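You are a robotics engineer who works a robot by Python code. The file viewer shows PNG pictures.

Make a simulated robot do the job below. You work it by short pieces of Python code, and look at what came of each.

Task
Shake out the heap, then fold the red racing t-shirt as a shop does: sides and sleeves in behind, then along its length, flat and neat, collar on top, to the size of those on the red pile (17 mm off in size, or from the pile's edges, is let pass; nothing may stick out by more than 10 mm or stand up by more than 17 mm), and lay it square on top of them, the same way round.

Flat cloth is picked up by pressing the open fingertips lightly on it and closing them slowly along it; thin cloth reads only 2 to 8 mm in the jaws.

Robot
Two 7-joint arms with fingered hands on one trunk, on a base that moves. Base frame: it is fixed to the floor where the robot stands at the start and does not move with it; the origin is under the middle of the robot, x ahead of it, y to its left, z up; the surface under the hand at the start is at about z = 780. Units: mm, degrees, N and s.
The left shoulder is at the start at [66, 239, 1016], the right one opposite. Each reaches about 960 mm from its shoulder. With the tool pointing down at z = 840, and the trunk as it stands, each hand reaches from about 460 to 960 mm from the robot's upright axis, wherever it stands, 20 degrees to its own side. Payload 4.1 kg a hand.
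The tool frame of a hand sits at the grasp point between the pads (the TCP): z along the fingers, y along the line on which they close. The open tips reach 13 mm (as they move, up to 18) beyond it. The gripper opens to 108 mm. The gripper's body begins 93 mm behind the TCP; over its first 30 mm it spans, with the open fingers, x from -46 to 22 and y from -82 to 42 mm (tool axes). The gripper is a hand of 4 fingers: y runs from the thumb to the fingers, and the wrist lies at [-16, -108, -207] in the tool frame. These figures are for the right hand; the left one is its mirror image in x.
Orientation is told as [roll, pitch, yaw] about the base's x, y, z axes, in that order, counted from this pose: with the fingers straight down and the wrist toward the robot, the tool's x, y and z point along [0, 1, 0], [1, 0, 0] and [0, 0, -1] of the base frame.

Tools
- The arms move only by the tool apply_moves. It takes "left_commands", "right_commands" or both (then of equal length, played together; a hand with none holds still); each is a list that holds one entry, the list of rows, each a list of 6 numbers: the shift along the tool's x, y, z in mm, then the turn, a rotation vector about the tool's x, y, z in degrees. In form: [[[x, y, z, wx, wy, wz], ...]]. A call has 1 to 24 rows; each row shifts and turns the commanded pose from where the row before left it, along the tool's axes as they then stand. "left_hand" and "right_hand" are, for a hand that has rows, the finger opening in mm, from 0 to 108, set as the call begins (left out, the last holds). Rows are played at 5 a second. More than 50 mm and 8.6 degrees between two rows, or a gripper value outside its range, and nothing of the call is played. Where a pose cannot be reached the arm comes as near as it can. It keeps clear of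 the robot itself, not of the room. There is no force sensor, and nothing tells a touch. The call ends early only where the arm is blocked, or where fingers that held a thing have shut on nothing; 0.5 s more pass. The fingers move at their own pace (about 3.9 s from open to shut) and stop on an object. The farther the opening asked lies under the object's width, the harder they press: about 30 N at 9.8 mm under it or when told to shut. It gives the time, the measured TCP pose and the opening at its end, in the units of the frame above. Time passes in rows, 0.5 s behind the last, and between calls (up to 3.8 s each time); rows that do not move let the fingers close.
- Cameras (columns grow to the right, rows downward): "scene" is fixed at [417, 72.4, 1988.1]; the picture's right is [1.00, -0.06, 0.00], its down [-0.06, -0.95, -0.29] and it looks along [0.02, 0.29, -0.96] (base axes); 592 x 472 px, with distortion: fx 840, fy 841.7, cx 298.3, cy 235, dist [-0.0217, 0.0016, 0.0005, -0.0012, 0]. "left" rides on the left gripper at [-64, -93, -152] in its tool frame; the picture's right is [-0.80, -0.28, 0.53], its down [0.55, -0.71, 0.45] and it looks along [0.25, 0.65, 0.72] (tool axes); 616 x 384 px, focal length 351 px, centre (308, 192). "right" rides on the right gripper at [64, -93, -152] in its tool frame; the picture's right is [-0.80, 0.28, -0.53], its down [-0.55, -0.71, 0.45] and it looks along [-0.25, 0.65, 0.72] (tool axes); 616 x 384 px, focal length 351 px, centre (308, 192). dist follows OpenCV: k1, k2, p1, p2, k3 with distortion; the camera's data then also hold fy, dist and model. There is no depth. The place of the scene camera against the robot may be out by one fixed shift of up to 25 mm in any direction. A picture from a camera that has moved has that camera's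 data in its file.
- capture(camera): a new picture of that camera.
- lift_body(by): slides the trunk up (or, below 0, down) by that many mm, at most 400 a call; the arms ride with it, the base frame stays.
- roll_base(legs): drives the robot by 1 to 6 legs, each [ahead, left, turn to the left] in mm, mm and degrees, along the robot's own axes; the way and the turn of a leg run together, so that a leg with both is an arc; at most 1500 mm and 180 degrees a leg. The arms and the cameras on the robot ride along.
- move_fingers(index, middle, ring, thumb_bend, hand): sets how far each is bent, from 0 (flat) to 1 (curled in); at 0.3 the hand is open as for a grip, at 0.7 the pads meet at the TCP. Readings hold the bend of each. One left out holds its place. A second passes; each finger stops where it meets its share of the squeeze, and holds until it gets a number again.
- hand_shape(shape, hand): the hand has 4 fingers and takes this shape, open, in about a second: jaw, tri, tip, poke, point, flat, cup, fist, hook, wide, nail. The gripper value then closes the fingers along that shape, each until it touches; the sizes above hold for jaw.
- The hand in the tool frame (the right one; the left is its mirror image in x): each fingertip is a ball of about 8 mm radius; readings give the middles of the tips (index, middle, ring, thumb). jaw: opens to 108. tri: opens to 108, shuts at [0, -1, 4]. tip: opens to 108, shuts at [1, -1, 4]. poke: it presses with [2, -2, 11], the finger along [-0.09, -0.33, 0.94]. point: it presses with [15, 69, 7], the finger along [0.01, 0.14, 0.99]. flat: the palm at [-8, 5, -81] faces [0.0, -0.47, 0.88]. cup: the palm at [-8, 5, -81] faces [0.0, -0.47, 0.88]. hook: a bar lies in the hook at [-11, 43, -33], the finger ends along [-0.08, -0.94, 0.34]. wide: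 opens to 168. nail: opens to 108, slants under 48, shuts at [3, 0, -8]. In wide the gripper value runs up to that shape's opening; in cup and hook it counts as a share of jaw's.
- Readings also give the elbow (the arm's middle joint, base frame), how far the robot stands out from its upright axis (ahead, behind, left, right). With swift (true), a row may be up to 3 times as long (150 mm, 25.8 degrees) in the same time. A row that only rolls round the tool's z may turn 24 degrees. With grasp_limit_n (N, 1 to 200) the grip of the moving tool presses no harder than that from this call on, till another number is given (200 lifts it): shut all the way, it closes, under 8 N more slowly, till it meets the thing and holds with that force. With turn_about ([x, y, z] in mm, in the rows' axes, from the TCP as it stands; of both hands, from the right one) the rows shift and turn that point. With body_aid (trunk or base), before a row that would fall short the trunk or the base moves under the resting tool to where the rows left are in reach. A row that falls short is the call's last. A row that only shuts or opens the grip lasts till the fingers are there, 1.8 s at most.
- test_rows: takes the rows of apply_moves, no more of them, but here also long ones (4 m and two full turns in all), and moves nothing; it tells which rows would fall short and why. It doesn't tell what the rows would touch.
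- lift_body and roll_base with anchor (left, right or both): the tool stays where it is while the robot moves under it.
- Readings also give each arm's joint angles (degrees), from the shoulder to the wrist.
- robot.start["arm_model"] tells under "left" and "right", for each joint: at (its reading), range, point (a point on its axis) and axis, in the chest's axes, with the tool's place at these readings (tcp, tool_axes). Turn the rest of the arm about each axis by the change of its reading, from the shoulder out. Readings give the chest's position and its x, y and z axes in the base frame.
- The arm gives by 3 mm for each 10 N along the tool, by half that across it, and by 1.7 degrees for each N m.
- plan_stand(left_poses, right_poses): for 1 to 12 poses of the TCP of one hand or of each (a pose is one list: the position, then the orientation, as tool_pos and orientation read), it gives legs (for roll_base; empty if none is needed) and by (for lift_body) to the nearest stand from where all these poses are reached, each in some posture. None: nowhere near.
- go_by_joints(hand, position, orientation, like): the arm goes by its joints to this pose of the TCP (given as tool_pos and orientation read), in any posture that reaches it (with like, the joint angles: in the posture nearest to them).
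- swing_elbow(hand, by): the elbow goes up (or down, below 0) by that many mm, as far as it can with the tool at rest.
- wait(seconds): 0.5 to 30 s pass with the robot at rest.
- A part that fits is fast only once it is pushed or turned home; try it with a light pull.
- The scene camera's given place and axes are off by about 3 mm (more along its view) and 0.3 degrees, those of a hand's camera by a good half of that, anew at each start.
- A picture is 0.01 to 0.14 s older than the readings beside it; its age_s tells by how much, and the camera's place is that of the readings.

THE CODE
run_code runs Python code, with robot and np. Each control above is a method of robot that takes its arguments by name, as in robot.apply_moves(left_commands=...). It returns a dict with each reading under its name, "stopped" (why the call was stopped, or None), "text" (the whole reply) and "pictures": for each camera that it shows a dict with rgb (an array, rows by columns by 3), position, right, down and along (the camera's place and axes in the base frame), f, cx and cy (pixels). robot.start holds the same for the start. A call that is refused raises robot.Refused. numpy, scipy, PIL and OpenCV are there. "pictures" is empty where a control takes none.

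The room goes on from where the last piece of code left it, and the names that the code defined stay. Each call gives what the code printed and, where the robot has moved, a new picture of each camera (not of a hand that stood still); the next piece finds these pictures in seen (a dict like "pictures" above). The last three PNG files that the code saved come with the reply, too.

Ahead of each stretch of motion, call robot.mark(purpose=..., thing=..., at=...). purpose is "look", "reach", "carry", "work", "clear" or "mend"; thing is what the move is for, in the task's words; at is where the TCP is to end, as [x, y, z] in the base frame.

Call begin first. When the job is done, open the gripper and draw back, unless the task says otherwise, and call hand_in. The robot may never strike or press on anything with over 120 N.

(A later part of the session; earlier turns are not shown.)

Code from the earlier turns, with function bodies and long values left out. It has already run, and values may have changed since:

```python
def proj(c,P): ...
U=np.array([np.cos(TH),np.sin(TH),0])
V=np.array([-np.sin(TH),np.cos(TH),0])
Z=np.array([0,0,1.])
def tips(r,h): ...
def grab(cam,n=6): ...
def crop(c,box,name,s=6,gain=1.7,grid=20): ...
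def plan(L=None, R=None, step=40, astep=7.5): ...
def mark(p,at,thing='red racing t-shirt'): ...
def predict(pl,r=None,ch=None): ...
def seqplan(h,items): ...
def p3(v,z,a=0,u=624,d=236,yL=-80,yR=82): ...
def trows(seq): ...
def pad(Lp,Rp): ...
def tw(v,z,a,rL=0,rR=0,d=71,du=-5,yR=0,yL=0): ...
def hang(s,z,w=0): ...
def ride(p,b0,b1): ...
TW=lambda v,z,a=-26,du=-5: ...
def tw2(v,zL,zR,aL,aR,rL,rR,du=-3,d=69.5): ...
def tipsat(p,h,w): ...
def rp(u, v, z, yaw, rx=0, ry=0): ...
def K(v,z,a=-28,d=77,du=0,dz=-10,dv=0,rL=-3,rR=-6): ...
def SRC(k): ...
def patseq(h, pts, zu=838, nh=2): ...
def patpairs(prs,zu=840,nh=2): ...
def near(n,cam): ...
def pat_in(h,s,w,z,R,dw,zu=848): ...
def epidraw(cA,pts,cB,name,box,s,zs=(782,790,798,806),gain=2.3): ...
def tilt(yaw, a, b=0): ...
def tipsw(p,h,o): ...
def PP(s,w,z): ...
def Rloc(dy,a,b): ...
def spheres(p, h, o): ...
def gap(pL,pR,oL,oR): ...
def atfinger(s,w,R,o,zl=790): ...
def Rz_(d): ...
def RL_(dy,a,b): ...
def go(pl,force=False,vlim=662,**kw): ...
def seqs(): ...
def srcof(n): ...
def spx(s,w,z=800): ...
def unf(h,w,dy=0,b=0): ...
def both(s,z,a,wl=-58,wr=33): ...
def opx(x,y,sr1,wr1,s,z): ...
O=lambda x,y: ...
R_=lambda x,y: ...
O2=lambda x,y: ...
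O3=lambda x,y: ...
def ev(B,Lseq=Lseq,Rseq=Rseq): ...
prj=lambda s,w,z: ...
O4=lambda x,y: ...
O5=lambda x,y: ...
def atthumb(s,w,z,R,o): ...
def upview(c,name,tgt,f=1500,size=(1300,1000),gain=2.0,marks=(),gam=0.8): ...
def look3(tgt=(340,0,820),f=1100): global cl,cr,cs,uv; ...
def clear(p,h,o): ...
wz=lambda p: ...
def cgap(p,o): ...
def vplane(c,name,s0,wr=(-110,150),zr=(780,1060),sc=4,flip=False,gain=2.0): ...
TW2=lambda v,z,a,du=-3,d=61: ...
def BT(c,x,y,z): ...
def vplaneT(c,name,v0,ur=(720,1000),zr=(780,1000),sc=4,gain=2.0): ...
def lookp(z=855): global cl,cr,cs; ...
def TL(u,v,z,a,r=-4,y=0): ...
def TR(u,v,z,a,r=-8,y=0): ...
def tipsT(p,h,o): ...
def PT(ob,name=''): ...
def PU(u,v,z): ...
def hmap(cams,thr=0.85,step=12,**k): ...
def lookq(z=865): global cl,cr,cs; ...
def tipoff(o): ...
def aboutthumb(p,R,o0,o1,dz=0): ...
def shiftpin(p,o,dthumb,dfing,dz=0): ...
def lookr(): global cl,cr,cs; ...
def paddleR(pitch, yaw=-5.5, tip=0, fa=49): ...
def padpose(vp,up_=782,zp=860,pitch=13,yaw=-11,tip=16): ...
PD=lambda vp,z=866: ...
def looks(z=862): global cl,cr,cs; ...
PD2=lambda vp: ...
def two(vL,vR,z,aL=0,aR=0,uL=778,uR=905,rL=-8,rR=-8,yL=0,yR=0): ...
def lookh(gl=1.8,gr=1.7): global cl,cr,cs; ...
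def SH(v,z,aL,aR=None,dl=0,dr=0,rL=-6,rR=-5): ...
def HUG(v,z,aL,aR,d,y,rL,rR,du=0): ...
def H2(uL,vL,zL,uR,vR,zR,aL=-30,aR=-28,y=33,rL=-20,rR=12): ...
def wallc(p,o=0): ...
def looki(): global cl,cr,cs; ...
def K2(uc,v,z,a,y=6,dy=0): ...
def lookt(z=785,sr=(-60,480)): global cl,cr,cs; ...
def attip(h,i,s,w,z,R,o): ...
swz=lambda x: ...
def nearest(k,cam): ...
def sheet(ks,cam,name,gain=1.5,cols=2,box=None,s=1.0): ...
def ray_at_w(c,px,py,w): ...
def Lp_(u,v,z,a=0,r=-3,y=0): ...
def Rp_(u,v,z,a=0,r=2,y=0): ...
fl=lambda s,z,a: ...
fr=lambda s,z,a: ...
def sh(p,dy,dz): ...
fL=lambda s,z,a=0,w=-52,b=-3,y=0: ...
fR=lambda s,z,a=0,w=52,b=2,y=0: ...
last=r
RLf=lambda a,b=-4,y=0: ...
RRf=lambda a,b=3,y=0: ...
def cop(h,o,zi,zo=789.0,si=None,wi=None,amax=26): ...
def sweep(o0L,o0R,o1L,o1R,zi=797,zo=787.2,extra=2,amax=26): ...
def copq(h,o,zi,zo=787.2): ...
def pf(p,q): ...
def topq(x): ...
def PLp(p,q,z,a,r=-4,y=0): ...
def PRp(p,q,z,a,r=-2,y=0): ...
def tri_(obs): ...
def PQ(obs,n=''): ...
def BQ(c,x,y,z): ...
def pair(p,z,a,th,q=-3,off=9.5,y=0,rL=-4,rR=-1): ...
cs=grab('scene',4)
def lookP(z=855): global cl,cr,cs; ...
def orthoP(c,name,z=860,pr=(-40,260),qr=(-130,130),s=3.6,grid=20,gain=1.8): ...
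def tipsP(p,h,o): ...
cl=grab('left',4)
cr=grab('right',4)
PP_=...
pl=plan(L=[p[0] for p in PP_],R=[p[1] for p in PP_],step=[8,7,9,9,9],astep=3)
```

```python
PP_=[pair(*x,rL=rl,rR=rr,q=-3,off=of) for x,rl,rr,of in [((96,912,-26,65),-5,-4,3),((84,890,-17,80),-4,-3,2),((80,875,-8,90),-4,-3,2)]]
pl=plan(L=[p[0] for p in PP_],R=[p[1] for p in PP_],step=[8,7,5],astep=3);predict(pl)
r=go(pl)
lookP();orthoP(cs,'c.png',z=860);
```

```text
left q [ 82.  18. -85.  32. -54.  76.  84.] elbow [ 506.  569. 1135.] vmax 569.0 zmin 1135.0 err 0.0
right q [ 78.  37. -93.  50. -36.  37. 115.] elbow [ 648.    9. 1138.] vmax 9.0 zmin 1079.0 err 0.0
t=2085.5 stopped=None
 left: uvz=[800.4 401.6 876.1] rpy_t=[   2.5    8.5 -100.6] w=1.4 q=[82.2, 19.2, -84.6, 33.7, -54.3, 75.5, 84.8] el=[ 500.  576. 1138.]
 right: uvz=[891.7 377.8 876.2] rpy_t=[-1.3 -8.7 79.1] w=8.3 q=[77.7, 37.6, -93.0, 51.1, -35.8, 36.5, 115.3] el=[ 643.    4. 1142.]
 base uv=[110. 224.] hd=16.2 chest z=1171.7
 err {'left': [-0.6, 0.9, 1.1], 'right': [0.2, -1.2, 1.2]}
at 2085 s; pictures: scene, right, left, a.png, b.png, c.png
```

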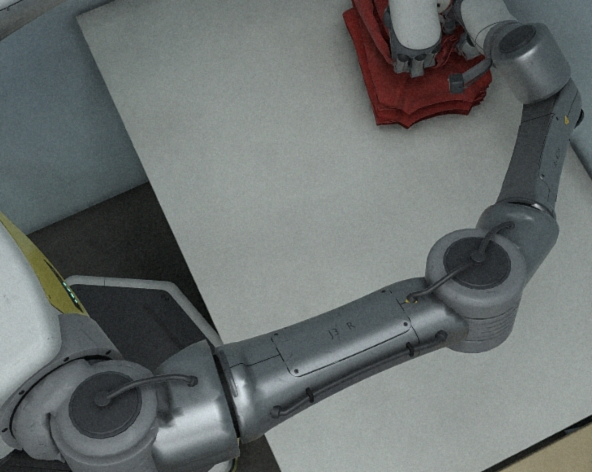

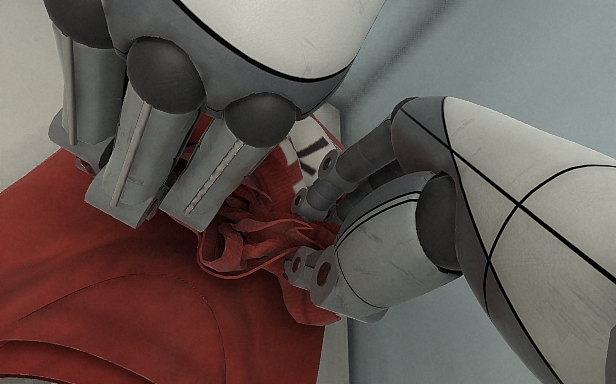

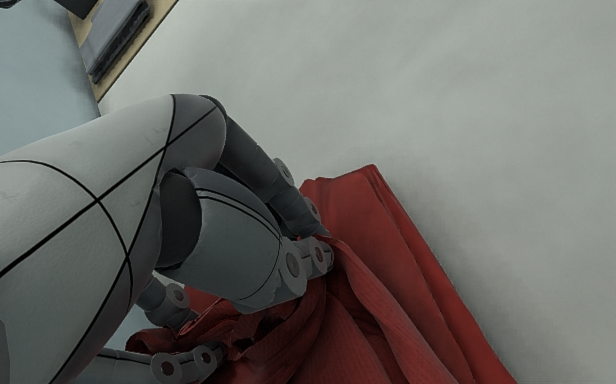

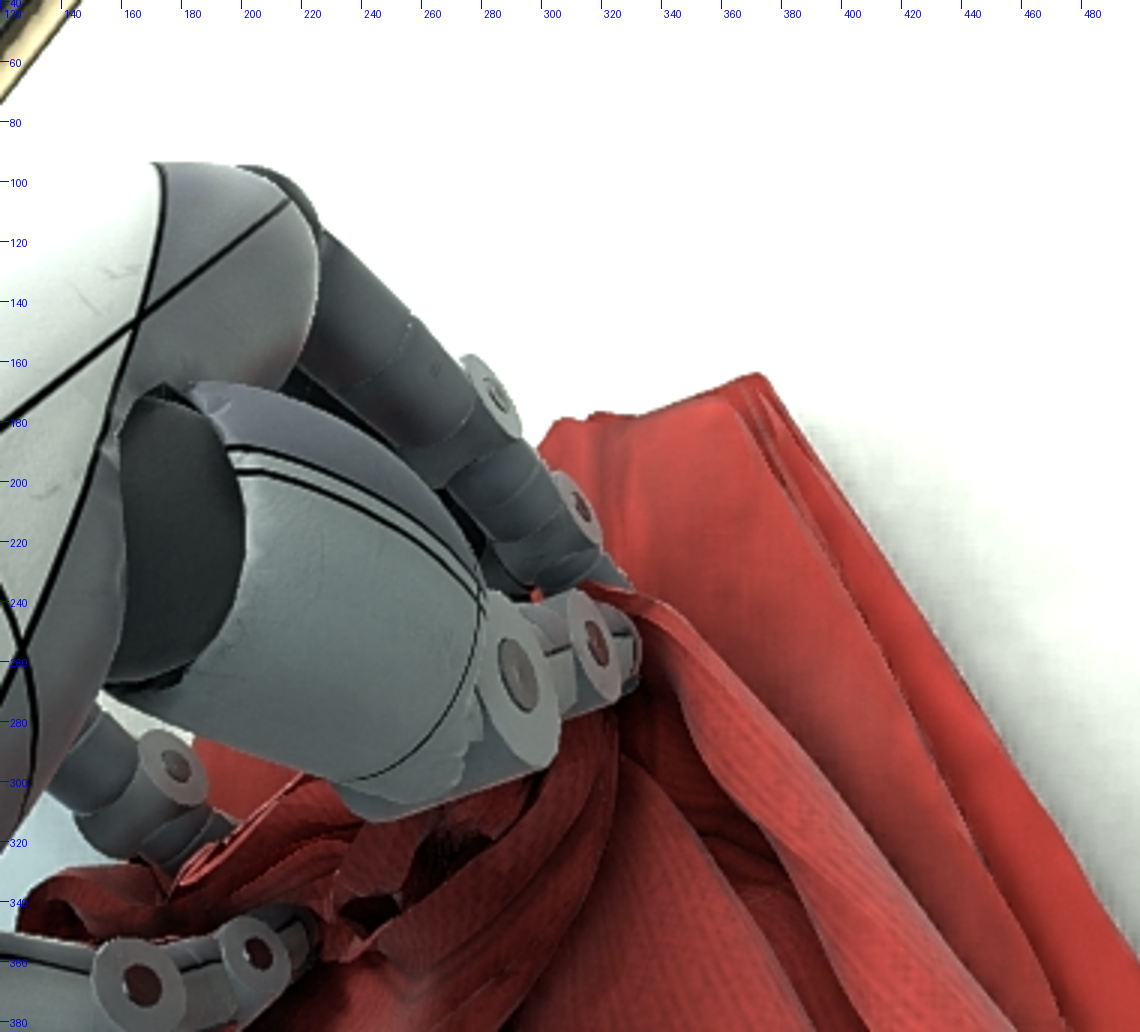

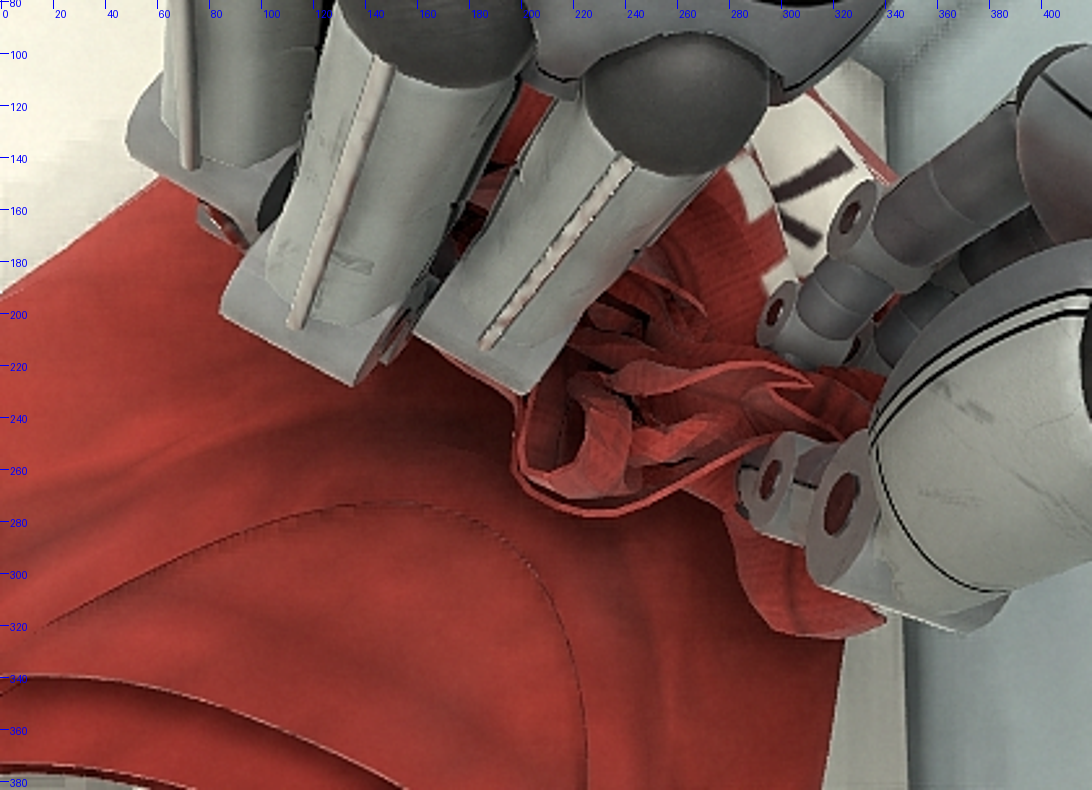

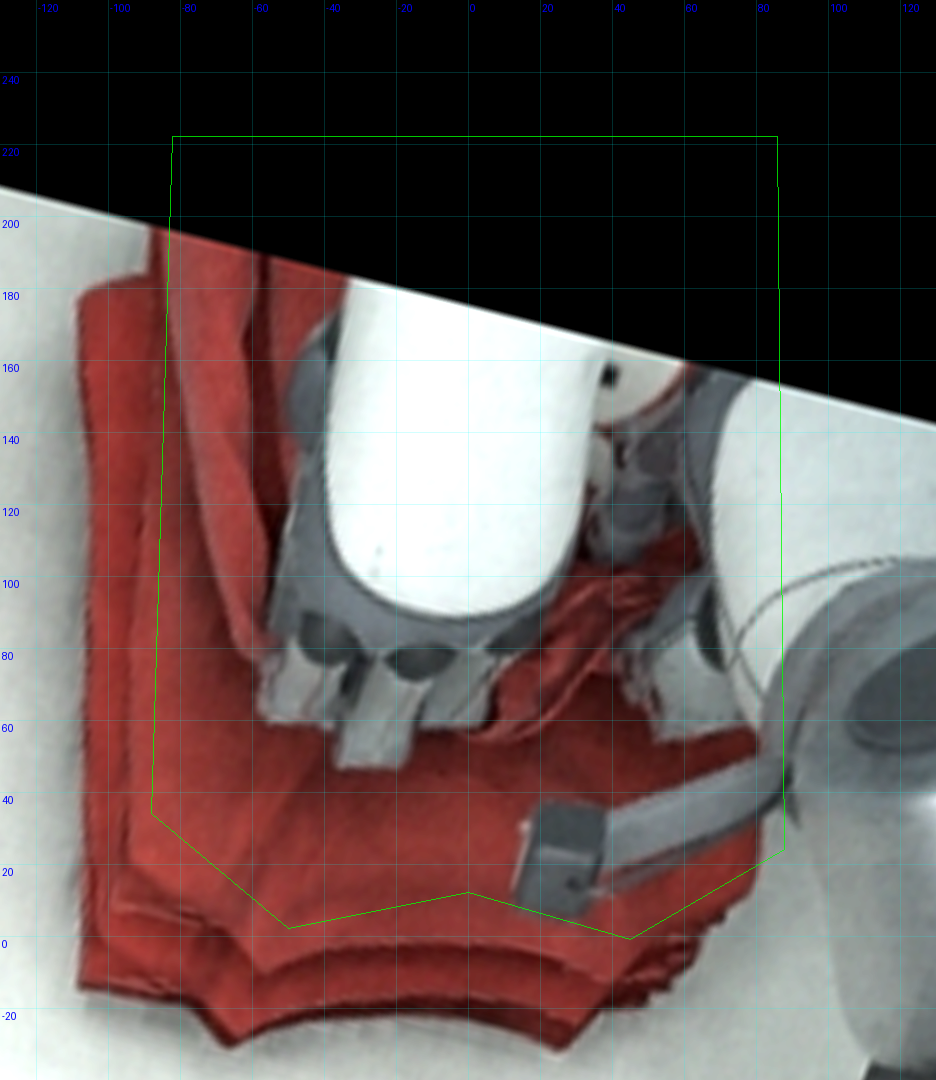

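```python
def PX(c,p,q,z):
    u,v=pf(p,q);return tuple(proj(c,(u*U+v*V+z*Z)[None])[0])
PQ([(cr,313,172),(cs,*PX(cs,156,39,860))],'7 top right end')
for z in (860,870,880): print(z,'7 foot',BQ(cr,324,140,z),'7 corner',BQ(cr,297,156,z),'sil',BQ(cr,312,115,z),BQ(cr,340,147,z),'far hem',BQ(cr,338,318,z),BQ(cr,310,324,z))
crop(cr,(240,90,400,340),'a.png',s=4.5,gain=2.0);crop(cs,(400,0,500,80),'b.png',s=11,gain=1.9,grid=10)
```

```text
7 top right end [146.1, 33.7, 878.5] [[-0.4, -0.2], [0.6, -0.4]]
860 7 foot [219.4, 42.8] 7 corner [176.3, 25.5] sil [241.1, 24.3] [226.8, 59.6] far hem [70.8, 84.4] [58.2, 67.0]
870 7 foot [202.4, 38.4] 7 corner [162.1, 22.3] sil [222.6, 21.2] [209.3, 54.1] far hem [63.6, 77.3] [51.9, 61.0]
880 7 foot [185.3, 34.1] 7 corner [147.9, 19.0] sil [204.2, 18.1] [191.7, 48.7] far hem [56.4, 70.2] [45.5, 55.1]
at 2085 s; pictures: a.png, b.png
```

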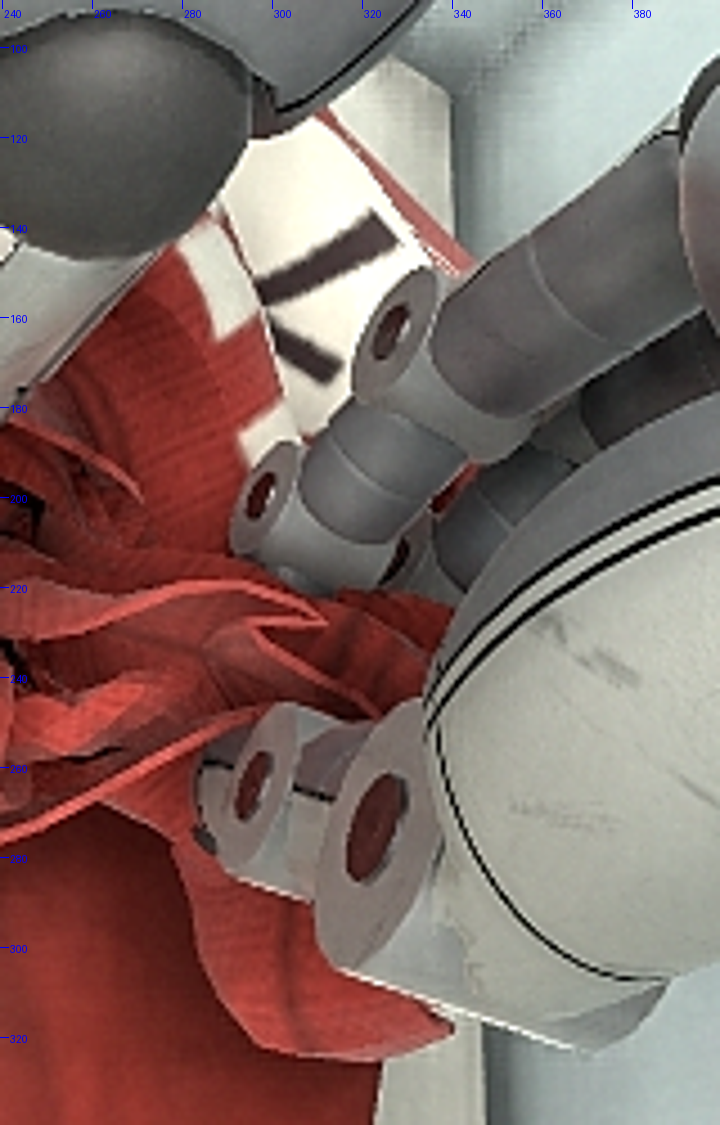

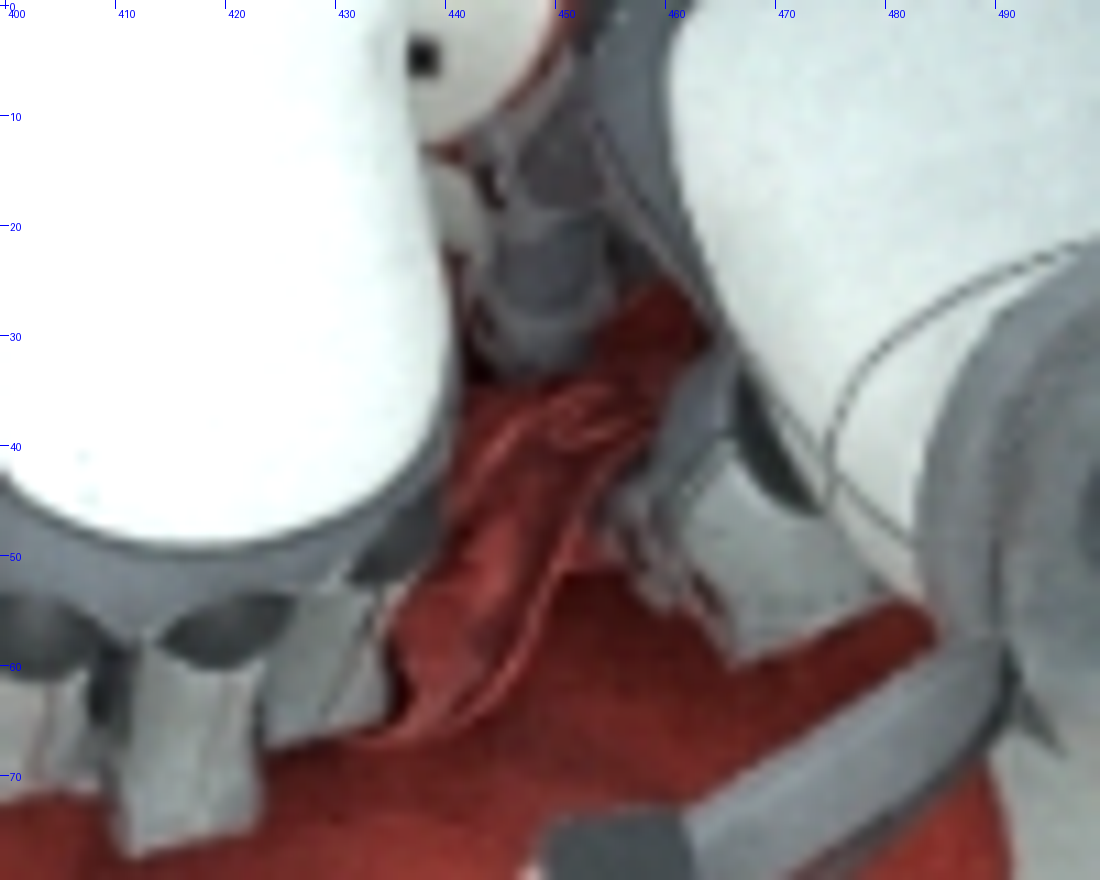

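```python
UPP=[((92,905,-15,70),-4,-3,2,-4),((118,952,-22,40),-6,-5,4,-8),((165,1008,-27,5),-7,-5,5,-16),((200,1022,-30,0),-8,-6,6,-22),((246,1014,-33,0),-9,-7,6,-24)]
DN=[((242,990,-33,0),-9,-7,5,-24),((226,976,-33,0),-9,-7,5,-24),((192,974,-33,12),-8,-6,5,-24),((152,962,-33,28),-7,-5,4,-22),((120,940,-36,45),-6,-5,4,-19)]
mk=lambda S:[pair(*x,rL=rl,rR=rr,q=q,off=of) for x,rl,rr,of,q in S]
mark('mend',pair(80,875,-8,90,q=-11)[1],thing='red racing t-shirt')
PP_=mk(UPP);pl=plan(L=[p[0] for p in PP_],R=[p[1] for p in PP_],step=[11,14,15,11,9],astep=3.5);predict(pl);print(len(pl['left']))
r=go(pl,quiet=True)
cl=grab('left',4);crop(cl,(100,20,500,384),'d.png',s=2.2,gain=2.0);cl_h=cl
PP_=mk(DN);pl=plan(L=[p[0] for p in PP_],R=[p[1] for p in PP_],step=[8,7,9,9,9],astep=3);predict(pl)
r=go(pl)
lookP();crop(cl_h,(100,20,500,384),'b.png',s=2.2,gain=2.0)
```

```text
left q [ 96.  31. -94.  37. -66.  84.  85.] elbow [ 490.  617. 1248.] vmax 617.0 zmin 1142.0 err 0.0
right q [ 80.  21. -75.  35. -23.  34. 102.] elbow [ 635.  113. 1126.] vmax 113.0 zmin 1126.0 err 0.0
24
left q [ 95.  20. -96.  41. -68.  80. 100.] elbow [ 513.  554. 1217.] vmax 619.0 zmin 1217.0 err 0.0
right q [ 63.  37. -67.  58. -25.  31.  95.] elbow [ 627.  -26. 1062.] vmax 112.0 zmin 1062.0 err 0.0
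t=2098.4 stopped=None
 left: uvz=[792.7 443.1 937.9] rpy_t=[  -0.8   36.1 -101.2] w=1.8 q=[96.0, 20.3, -98.2, 42.4, -65.6, 78.7, 100.4] el=[ 508.  557. 1226.]
 right: uvz=[883.1 418.  943.4] rpy_t=[  2.5 -36.3  78.1] w=8.3 q=[63.0, 38.0, -67.5, 59.5, -24.7, 30.9, 95.2] el=[ 624.  -31. 1065.]
 base uv=[110. 224.] hd=16.2 chest z=1171.1
 err {'left': [-0.4, -0.7, 0.7], 'right': [-0.2, -2.5, 0.6]}
at 2107 s; pictures: scene, right, left, a.png, c.png, b.png
```

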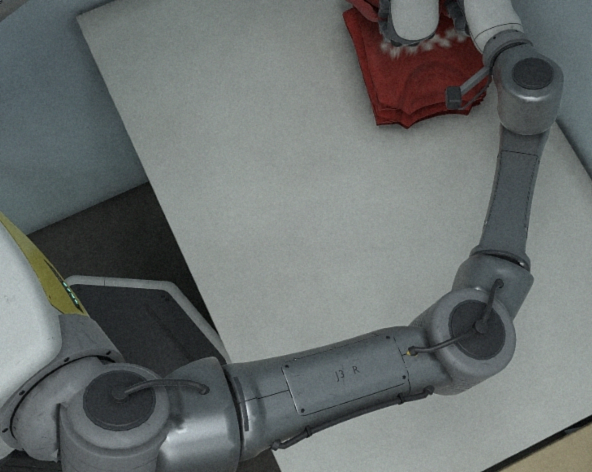

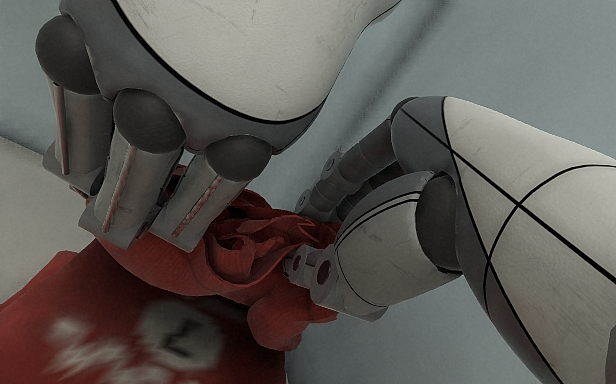

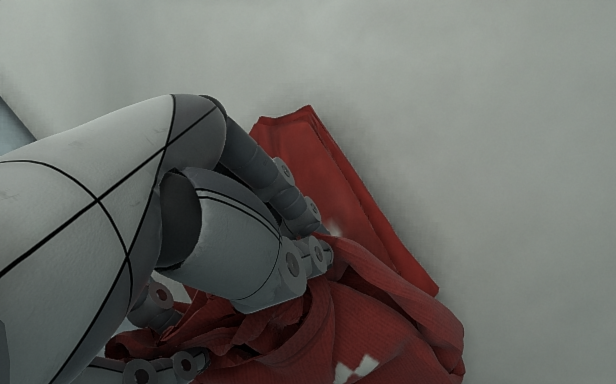

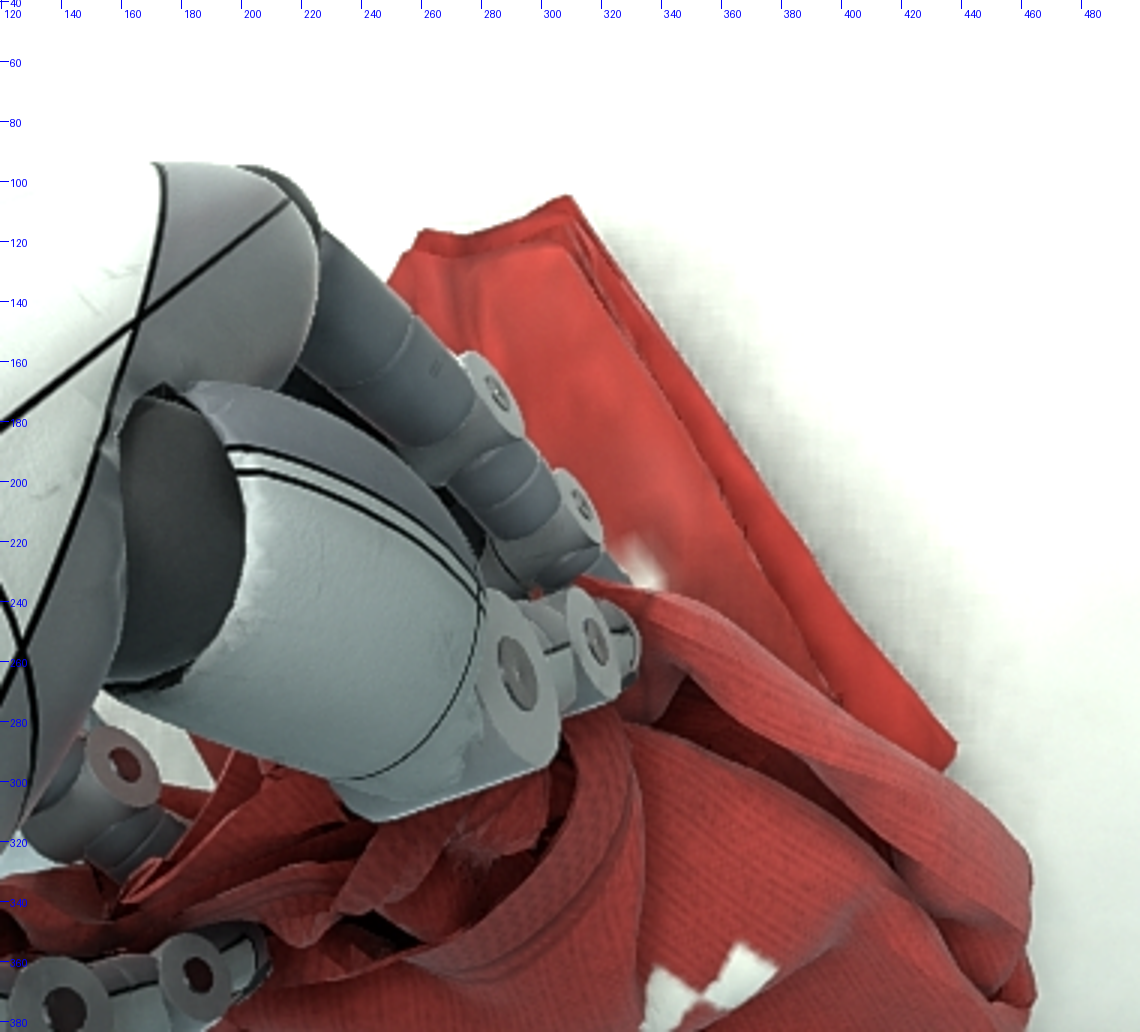

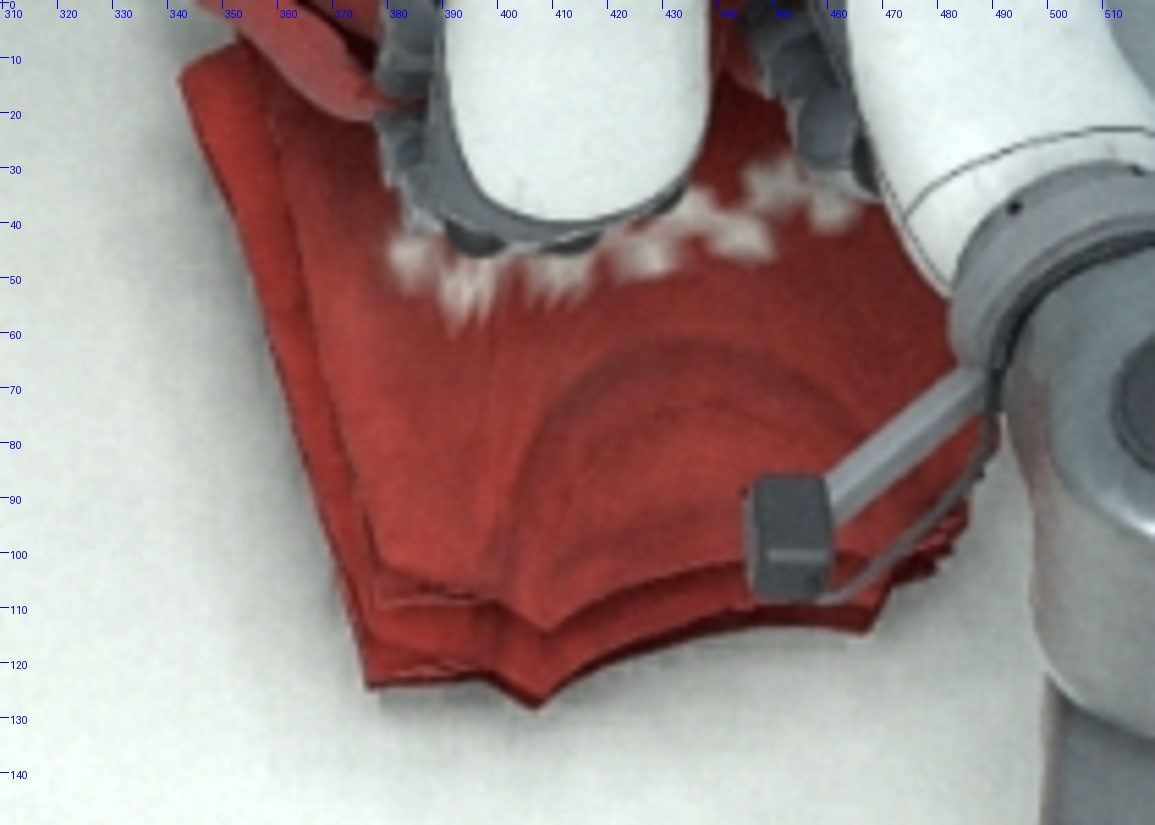

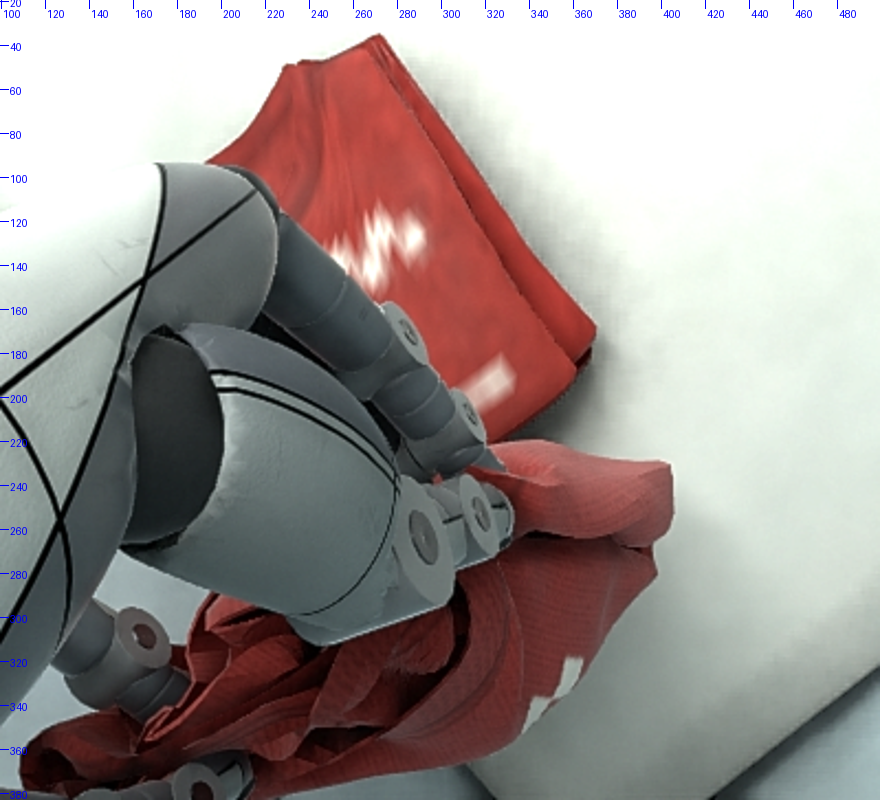

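```python
PP_=mk([((96,912,-26,65),-5,-4,3,-15),((84,890,-17,80),-4,-3,2,-12),((80,875,-8,90),-4,-3,2,-10)])
pl=plan(L=[p[0] for p in PP_],R=[p[1] for p in PP_],step=[8,7,5],astep=3)
r=go(pl)
lookP();orthoP(cs,'c.png',z=865);crop(cr,(170,90,400,340),'b.png',s=4.5,gain=2.0)
```

```text
t=2110.0 stopped=None
 left: uvz=[794.2 402.1 875.6] rpy_t=[   2.5    8.3 -100.8] w=1.4 q=[82.4, 20.9, -86.1, 37.0, -53.0, 74.2, 85.7] el=[ 498.  586. 1141.]
 right: uvz=[884.5 379.1 876. ] rpy_t=[-1.3 -8.5 78.8] w=7.9 q=[78.3, 38.5, -94.1, 53.7, -36.0, 34.8, 116.8] el=[ 644.   -0. 1147.]
 base uv=[110. 224.] hd=16.2 chest z=1171.2
 err {'left': [-0.0, 0.1, 0.6], 'right': [-0.2, -1.3, 1.0]}
at 2110 s; pictures: scene, right, left, a.png, c.png, b.png
```

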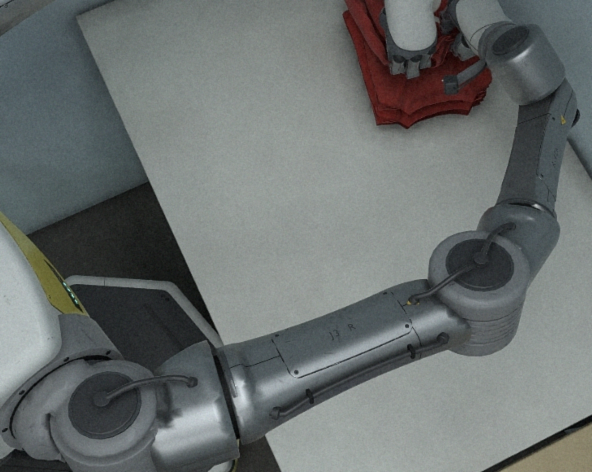

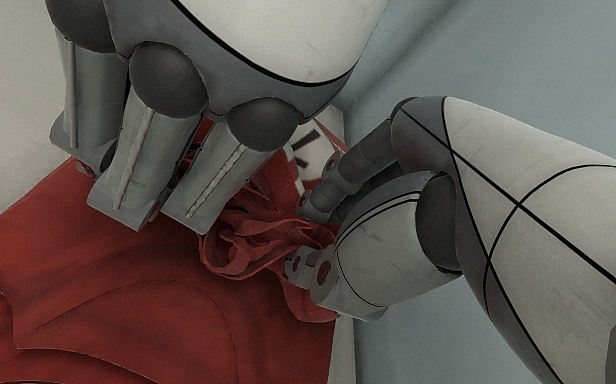

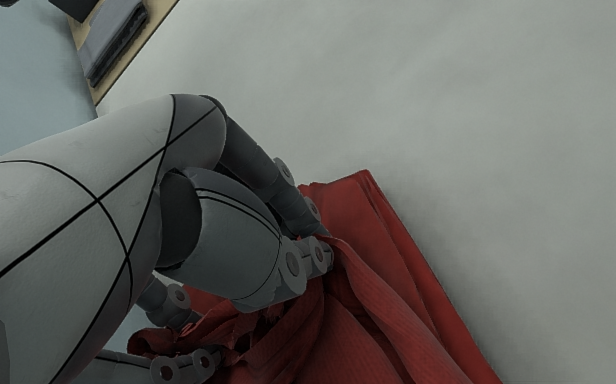

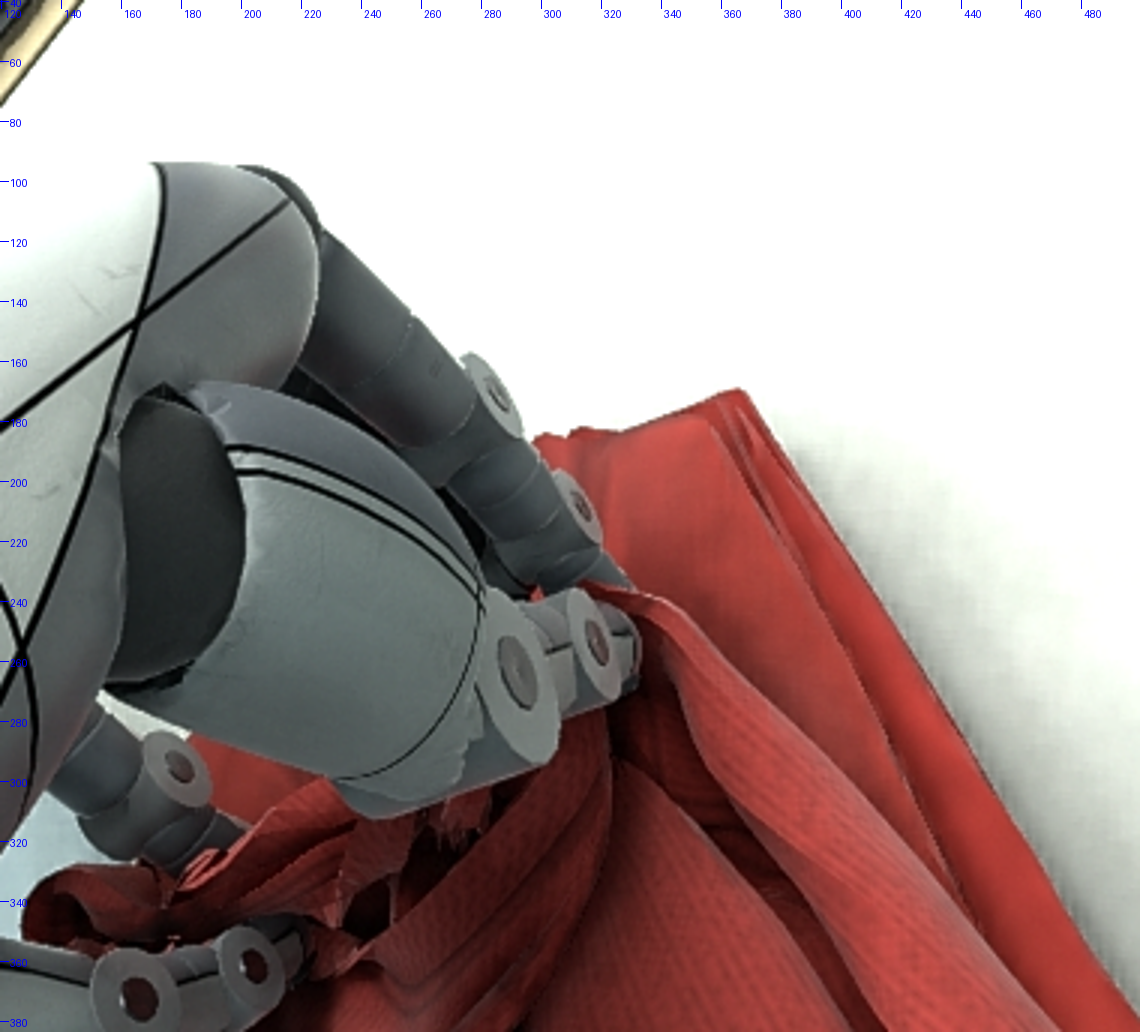

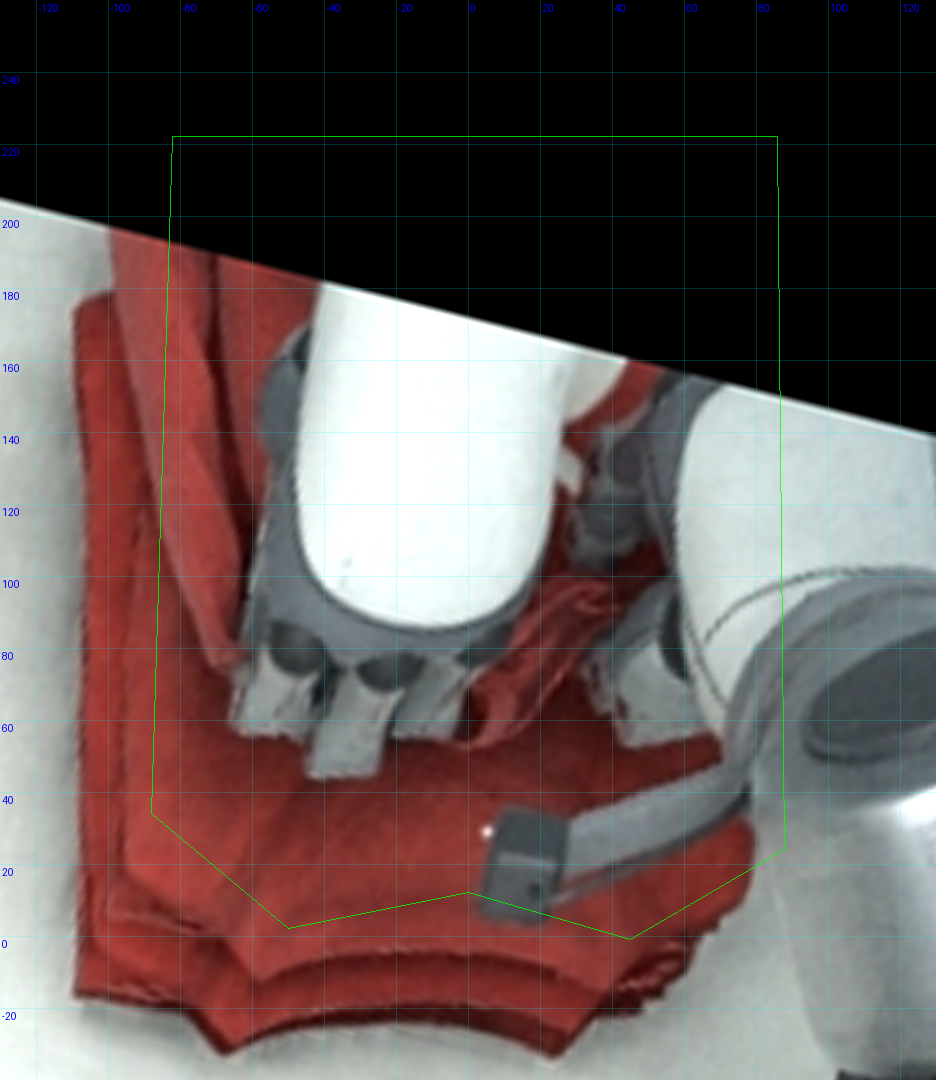

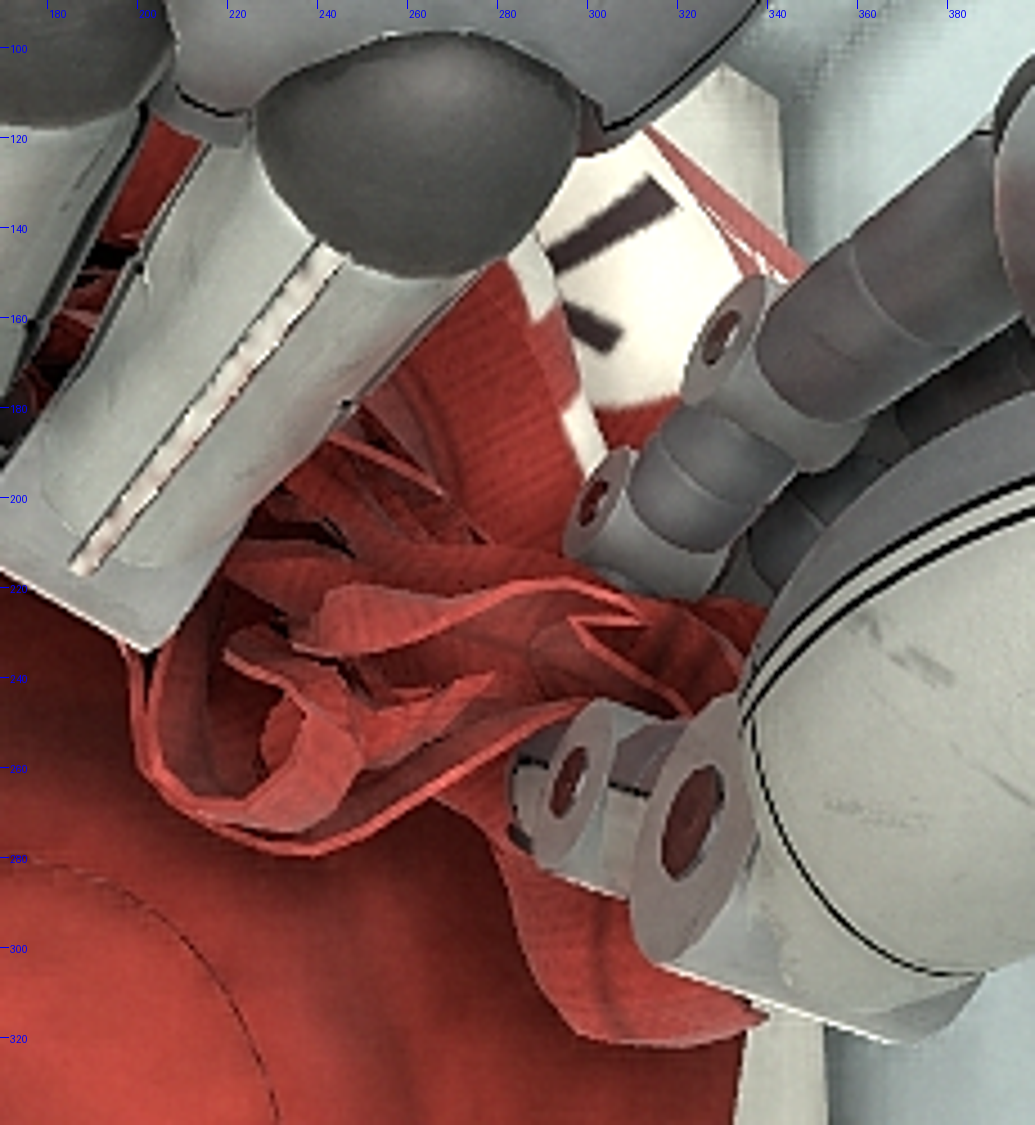

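```python
print([topq(x) for x in tips(last,'left')],[topq(x) for x in tips(last,'right')])
Lw=[];Rw=[]
for i in range(16):
    o=max(0,min(72,5.5*i));f=min(1,(i+1)/8)
    Lw.append(PLp(82-o/2,-55,875+3*f,-8+8*f,-4));Rw.append(PRp(78-max(0,o-8)/2,38,875+3*f,-8+8*f,-3))
print(tipsP(Lw[-1],'left',72),tipsP(Rw[-1],'right',72),gap(Lw[-1],Rw[-1],72,72))
pl={'left':Lw,'right':Rw};predict(pl)
mark('clear',Rw[-1],thing='red racing t-shirt')
r=go(pl,lw=72,rw=72)
lookP();orthoP(cs,'c.png',z=865);crop(cr,(130,40,420,360),'b.png',s=3.6,gain=2.0)
```

```text
[[71.1, -60.1, 869.9], [75.6, -43.9, 872.6], [77.4, -28.1, 875.8], [80.2, -57.6, 875.3]] [[93.7, 29.7, 874.3], [93.4, 48.6, 874.3], [86.6, 66.0, 878.1], [74.7, 36.0, 874.7]]
[[3, -64, 873], [2, -45, 874], [2, -27, 879], [90, -50, 877]] [[89, 29, 874], [90, 48, 875], [90, 66, 880], [2, 42, 876]] (19, 28, 27)
left q [ 80.  20. -82.  39. -50.  72.  84.] elbow [ 499.  586. 1124.] vmax 590.0 zmin 1124.0 err 0.0
right q [  83.   40. -101.   55.  -40.   37.  123.] elbow [ 6.500e+02 -1.000e+00  1.176e+03] vmax 17.0 zmin 1145.0 err 0.0
t=2114.1 stopped=None
 left: uvz=[786.6 366.8 879. ] rpy_t=[   3.9    0.5 -101.1] w=72.7 q=[79.9, 21.0, -82.3, 40.1, -49.9, 72.1, 84.9] el=[ 494.  591. 1127.]
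 right: uvz=[878.1 347.8 878.2] rpy_t=[-2.7 -0.4 79. ] w=71.3 q=[83.5, 40.6, -101.2, 56.5, -40.4, 37.1, 123.8] el=[ 645.   -4. 1181.]
 base uv=[110. 224.] hd=16.2 chest z=1171.1
 err {'left': [-0.7, 0.2, 1.0], 'right': [-0.5, -1.1, 0.2]}
at 2122 s; pictures: scene, right, left, a.png, c.png, b.png
```

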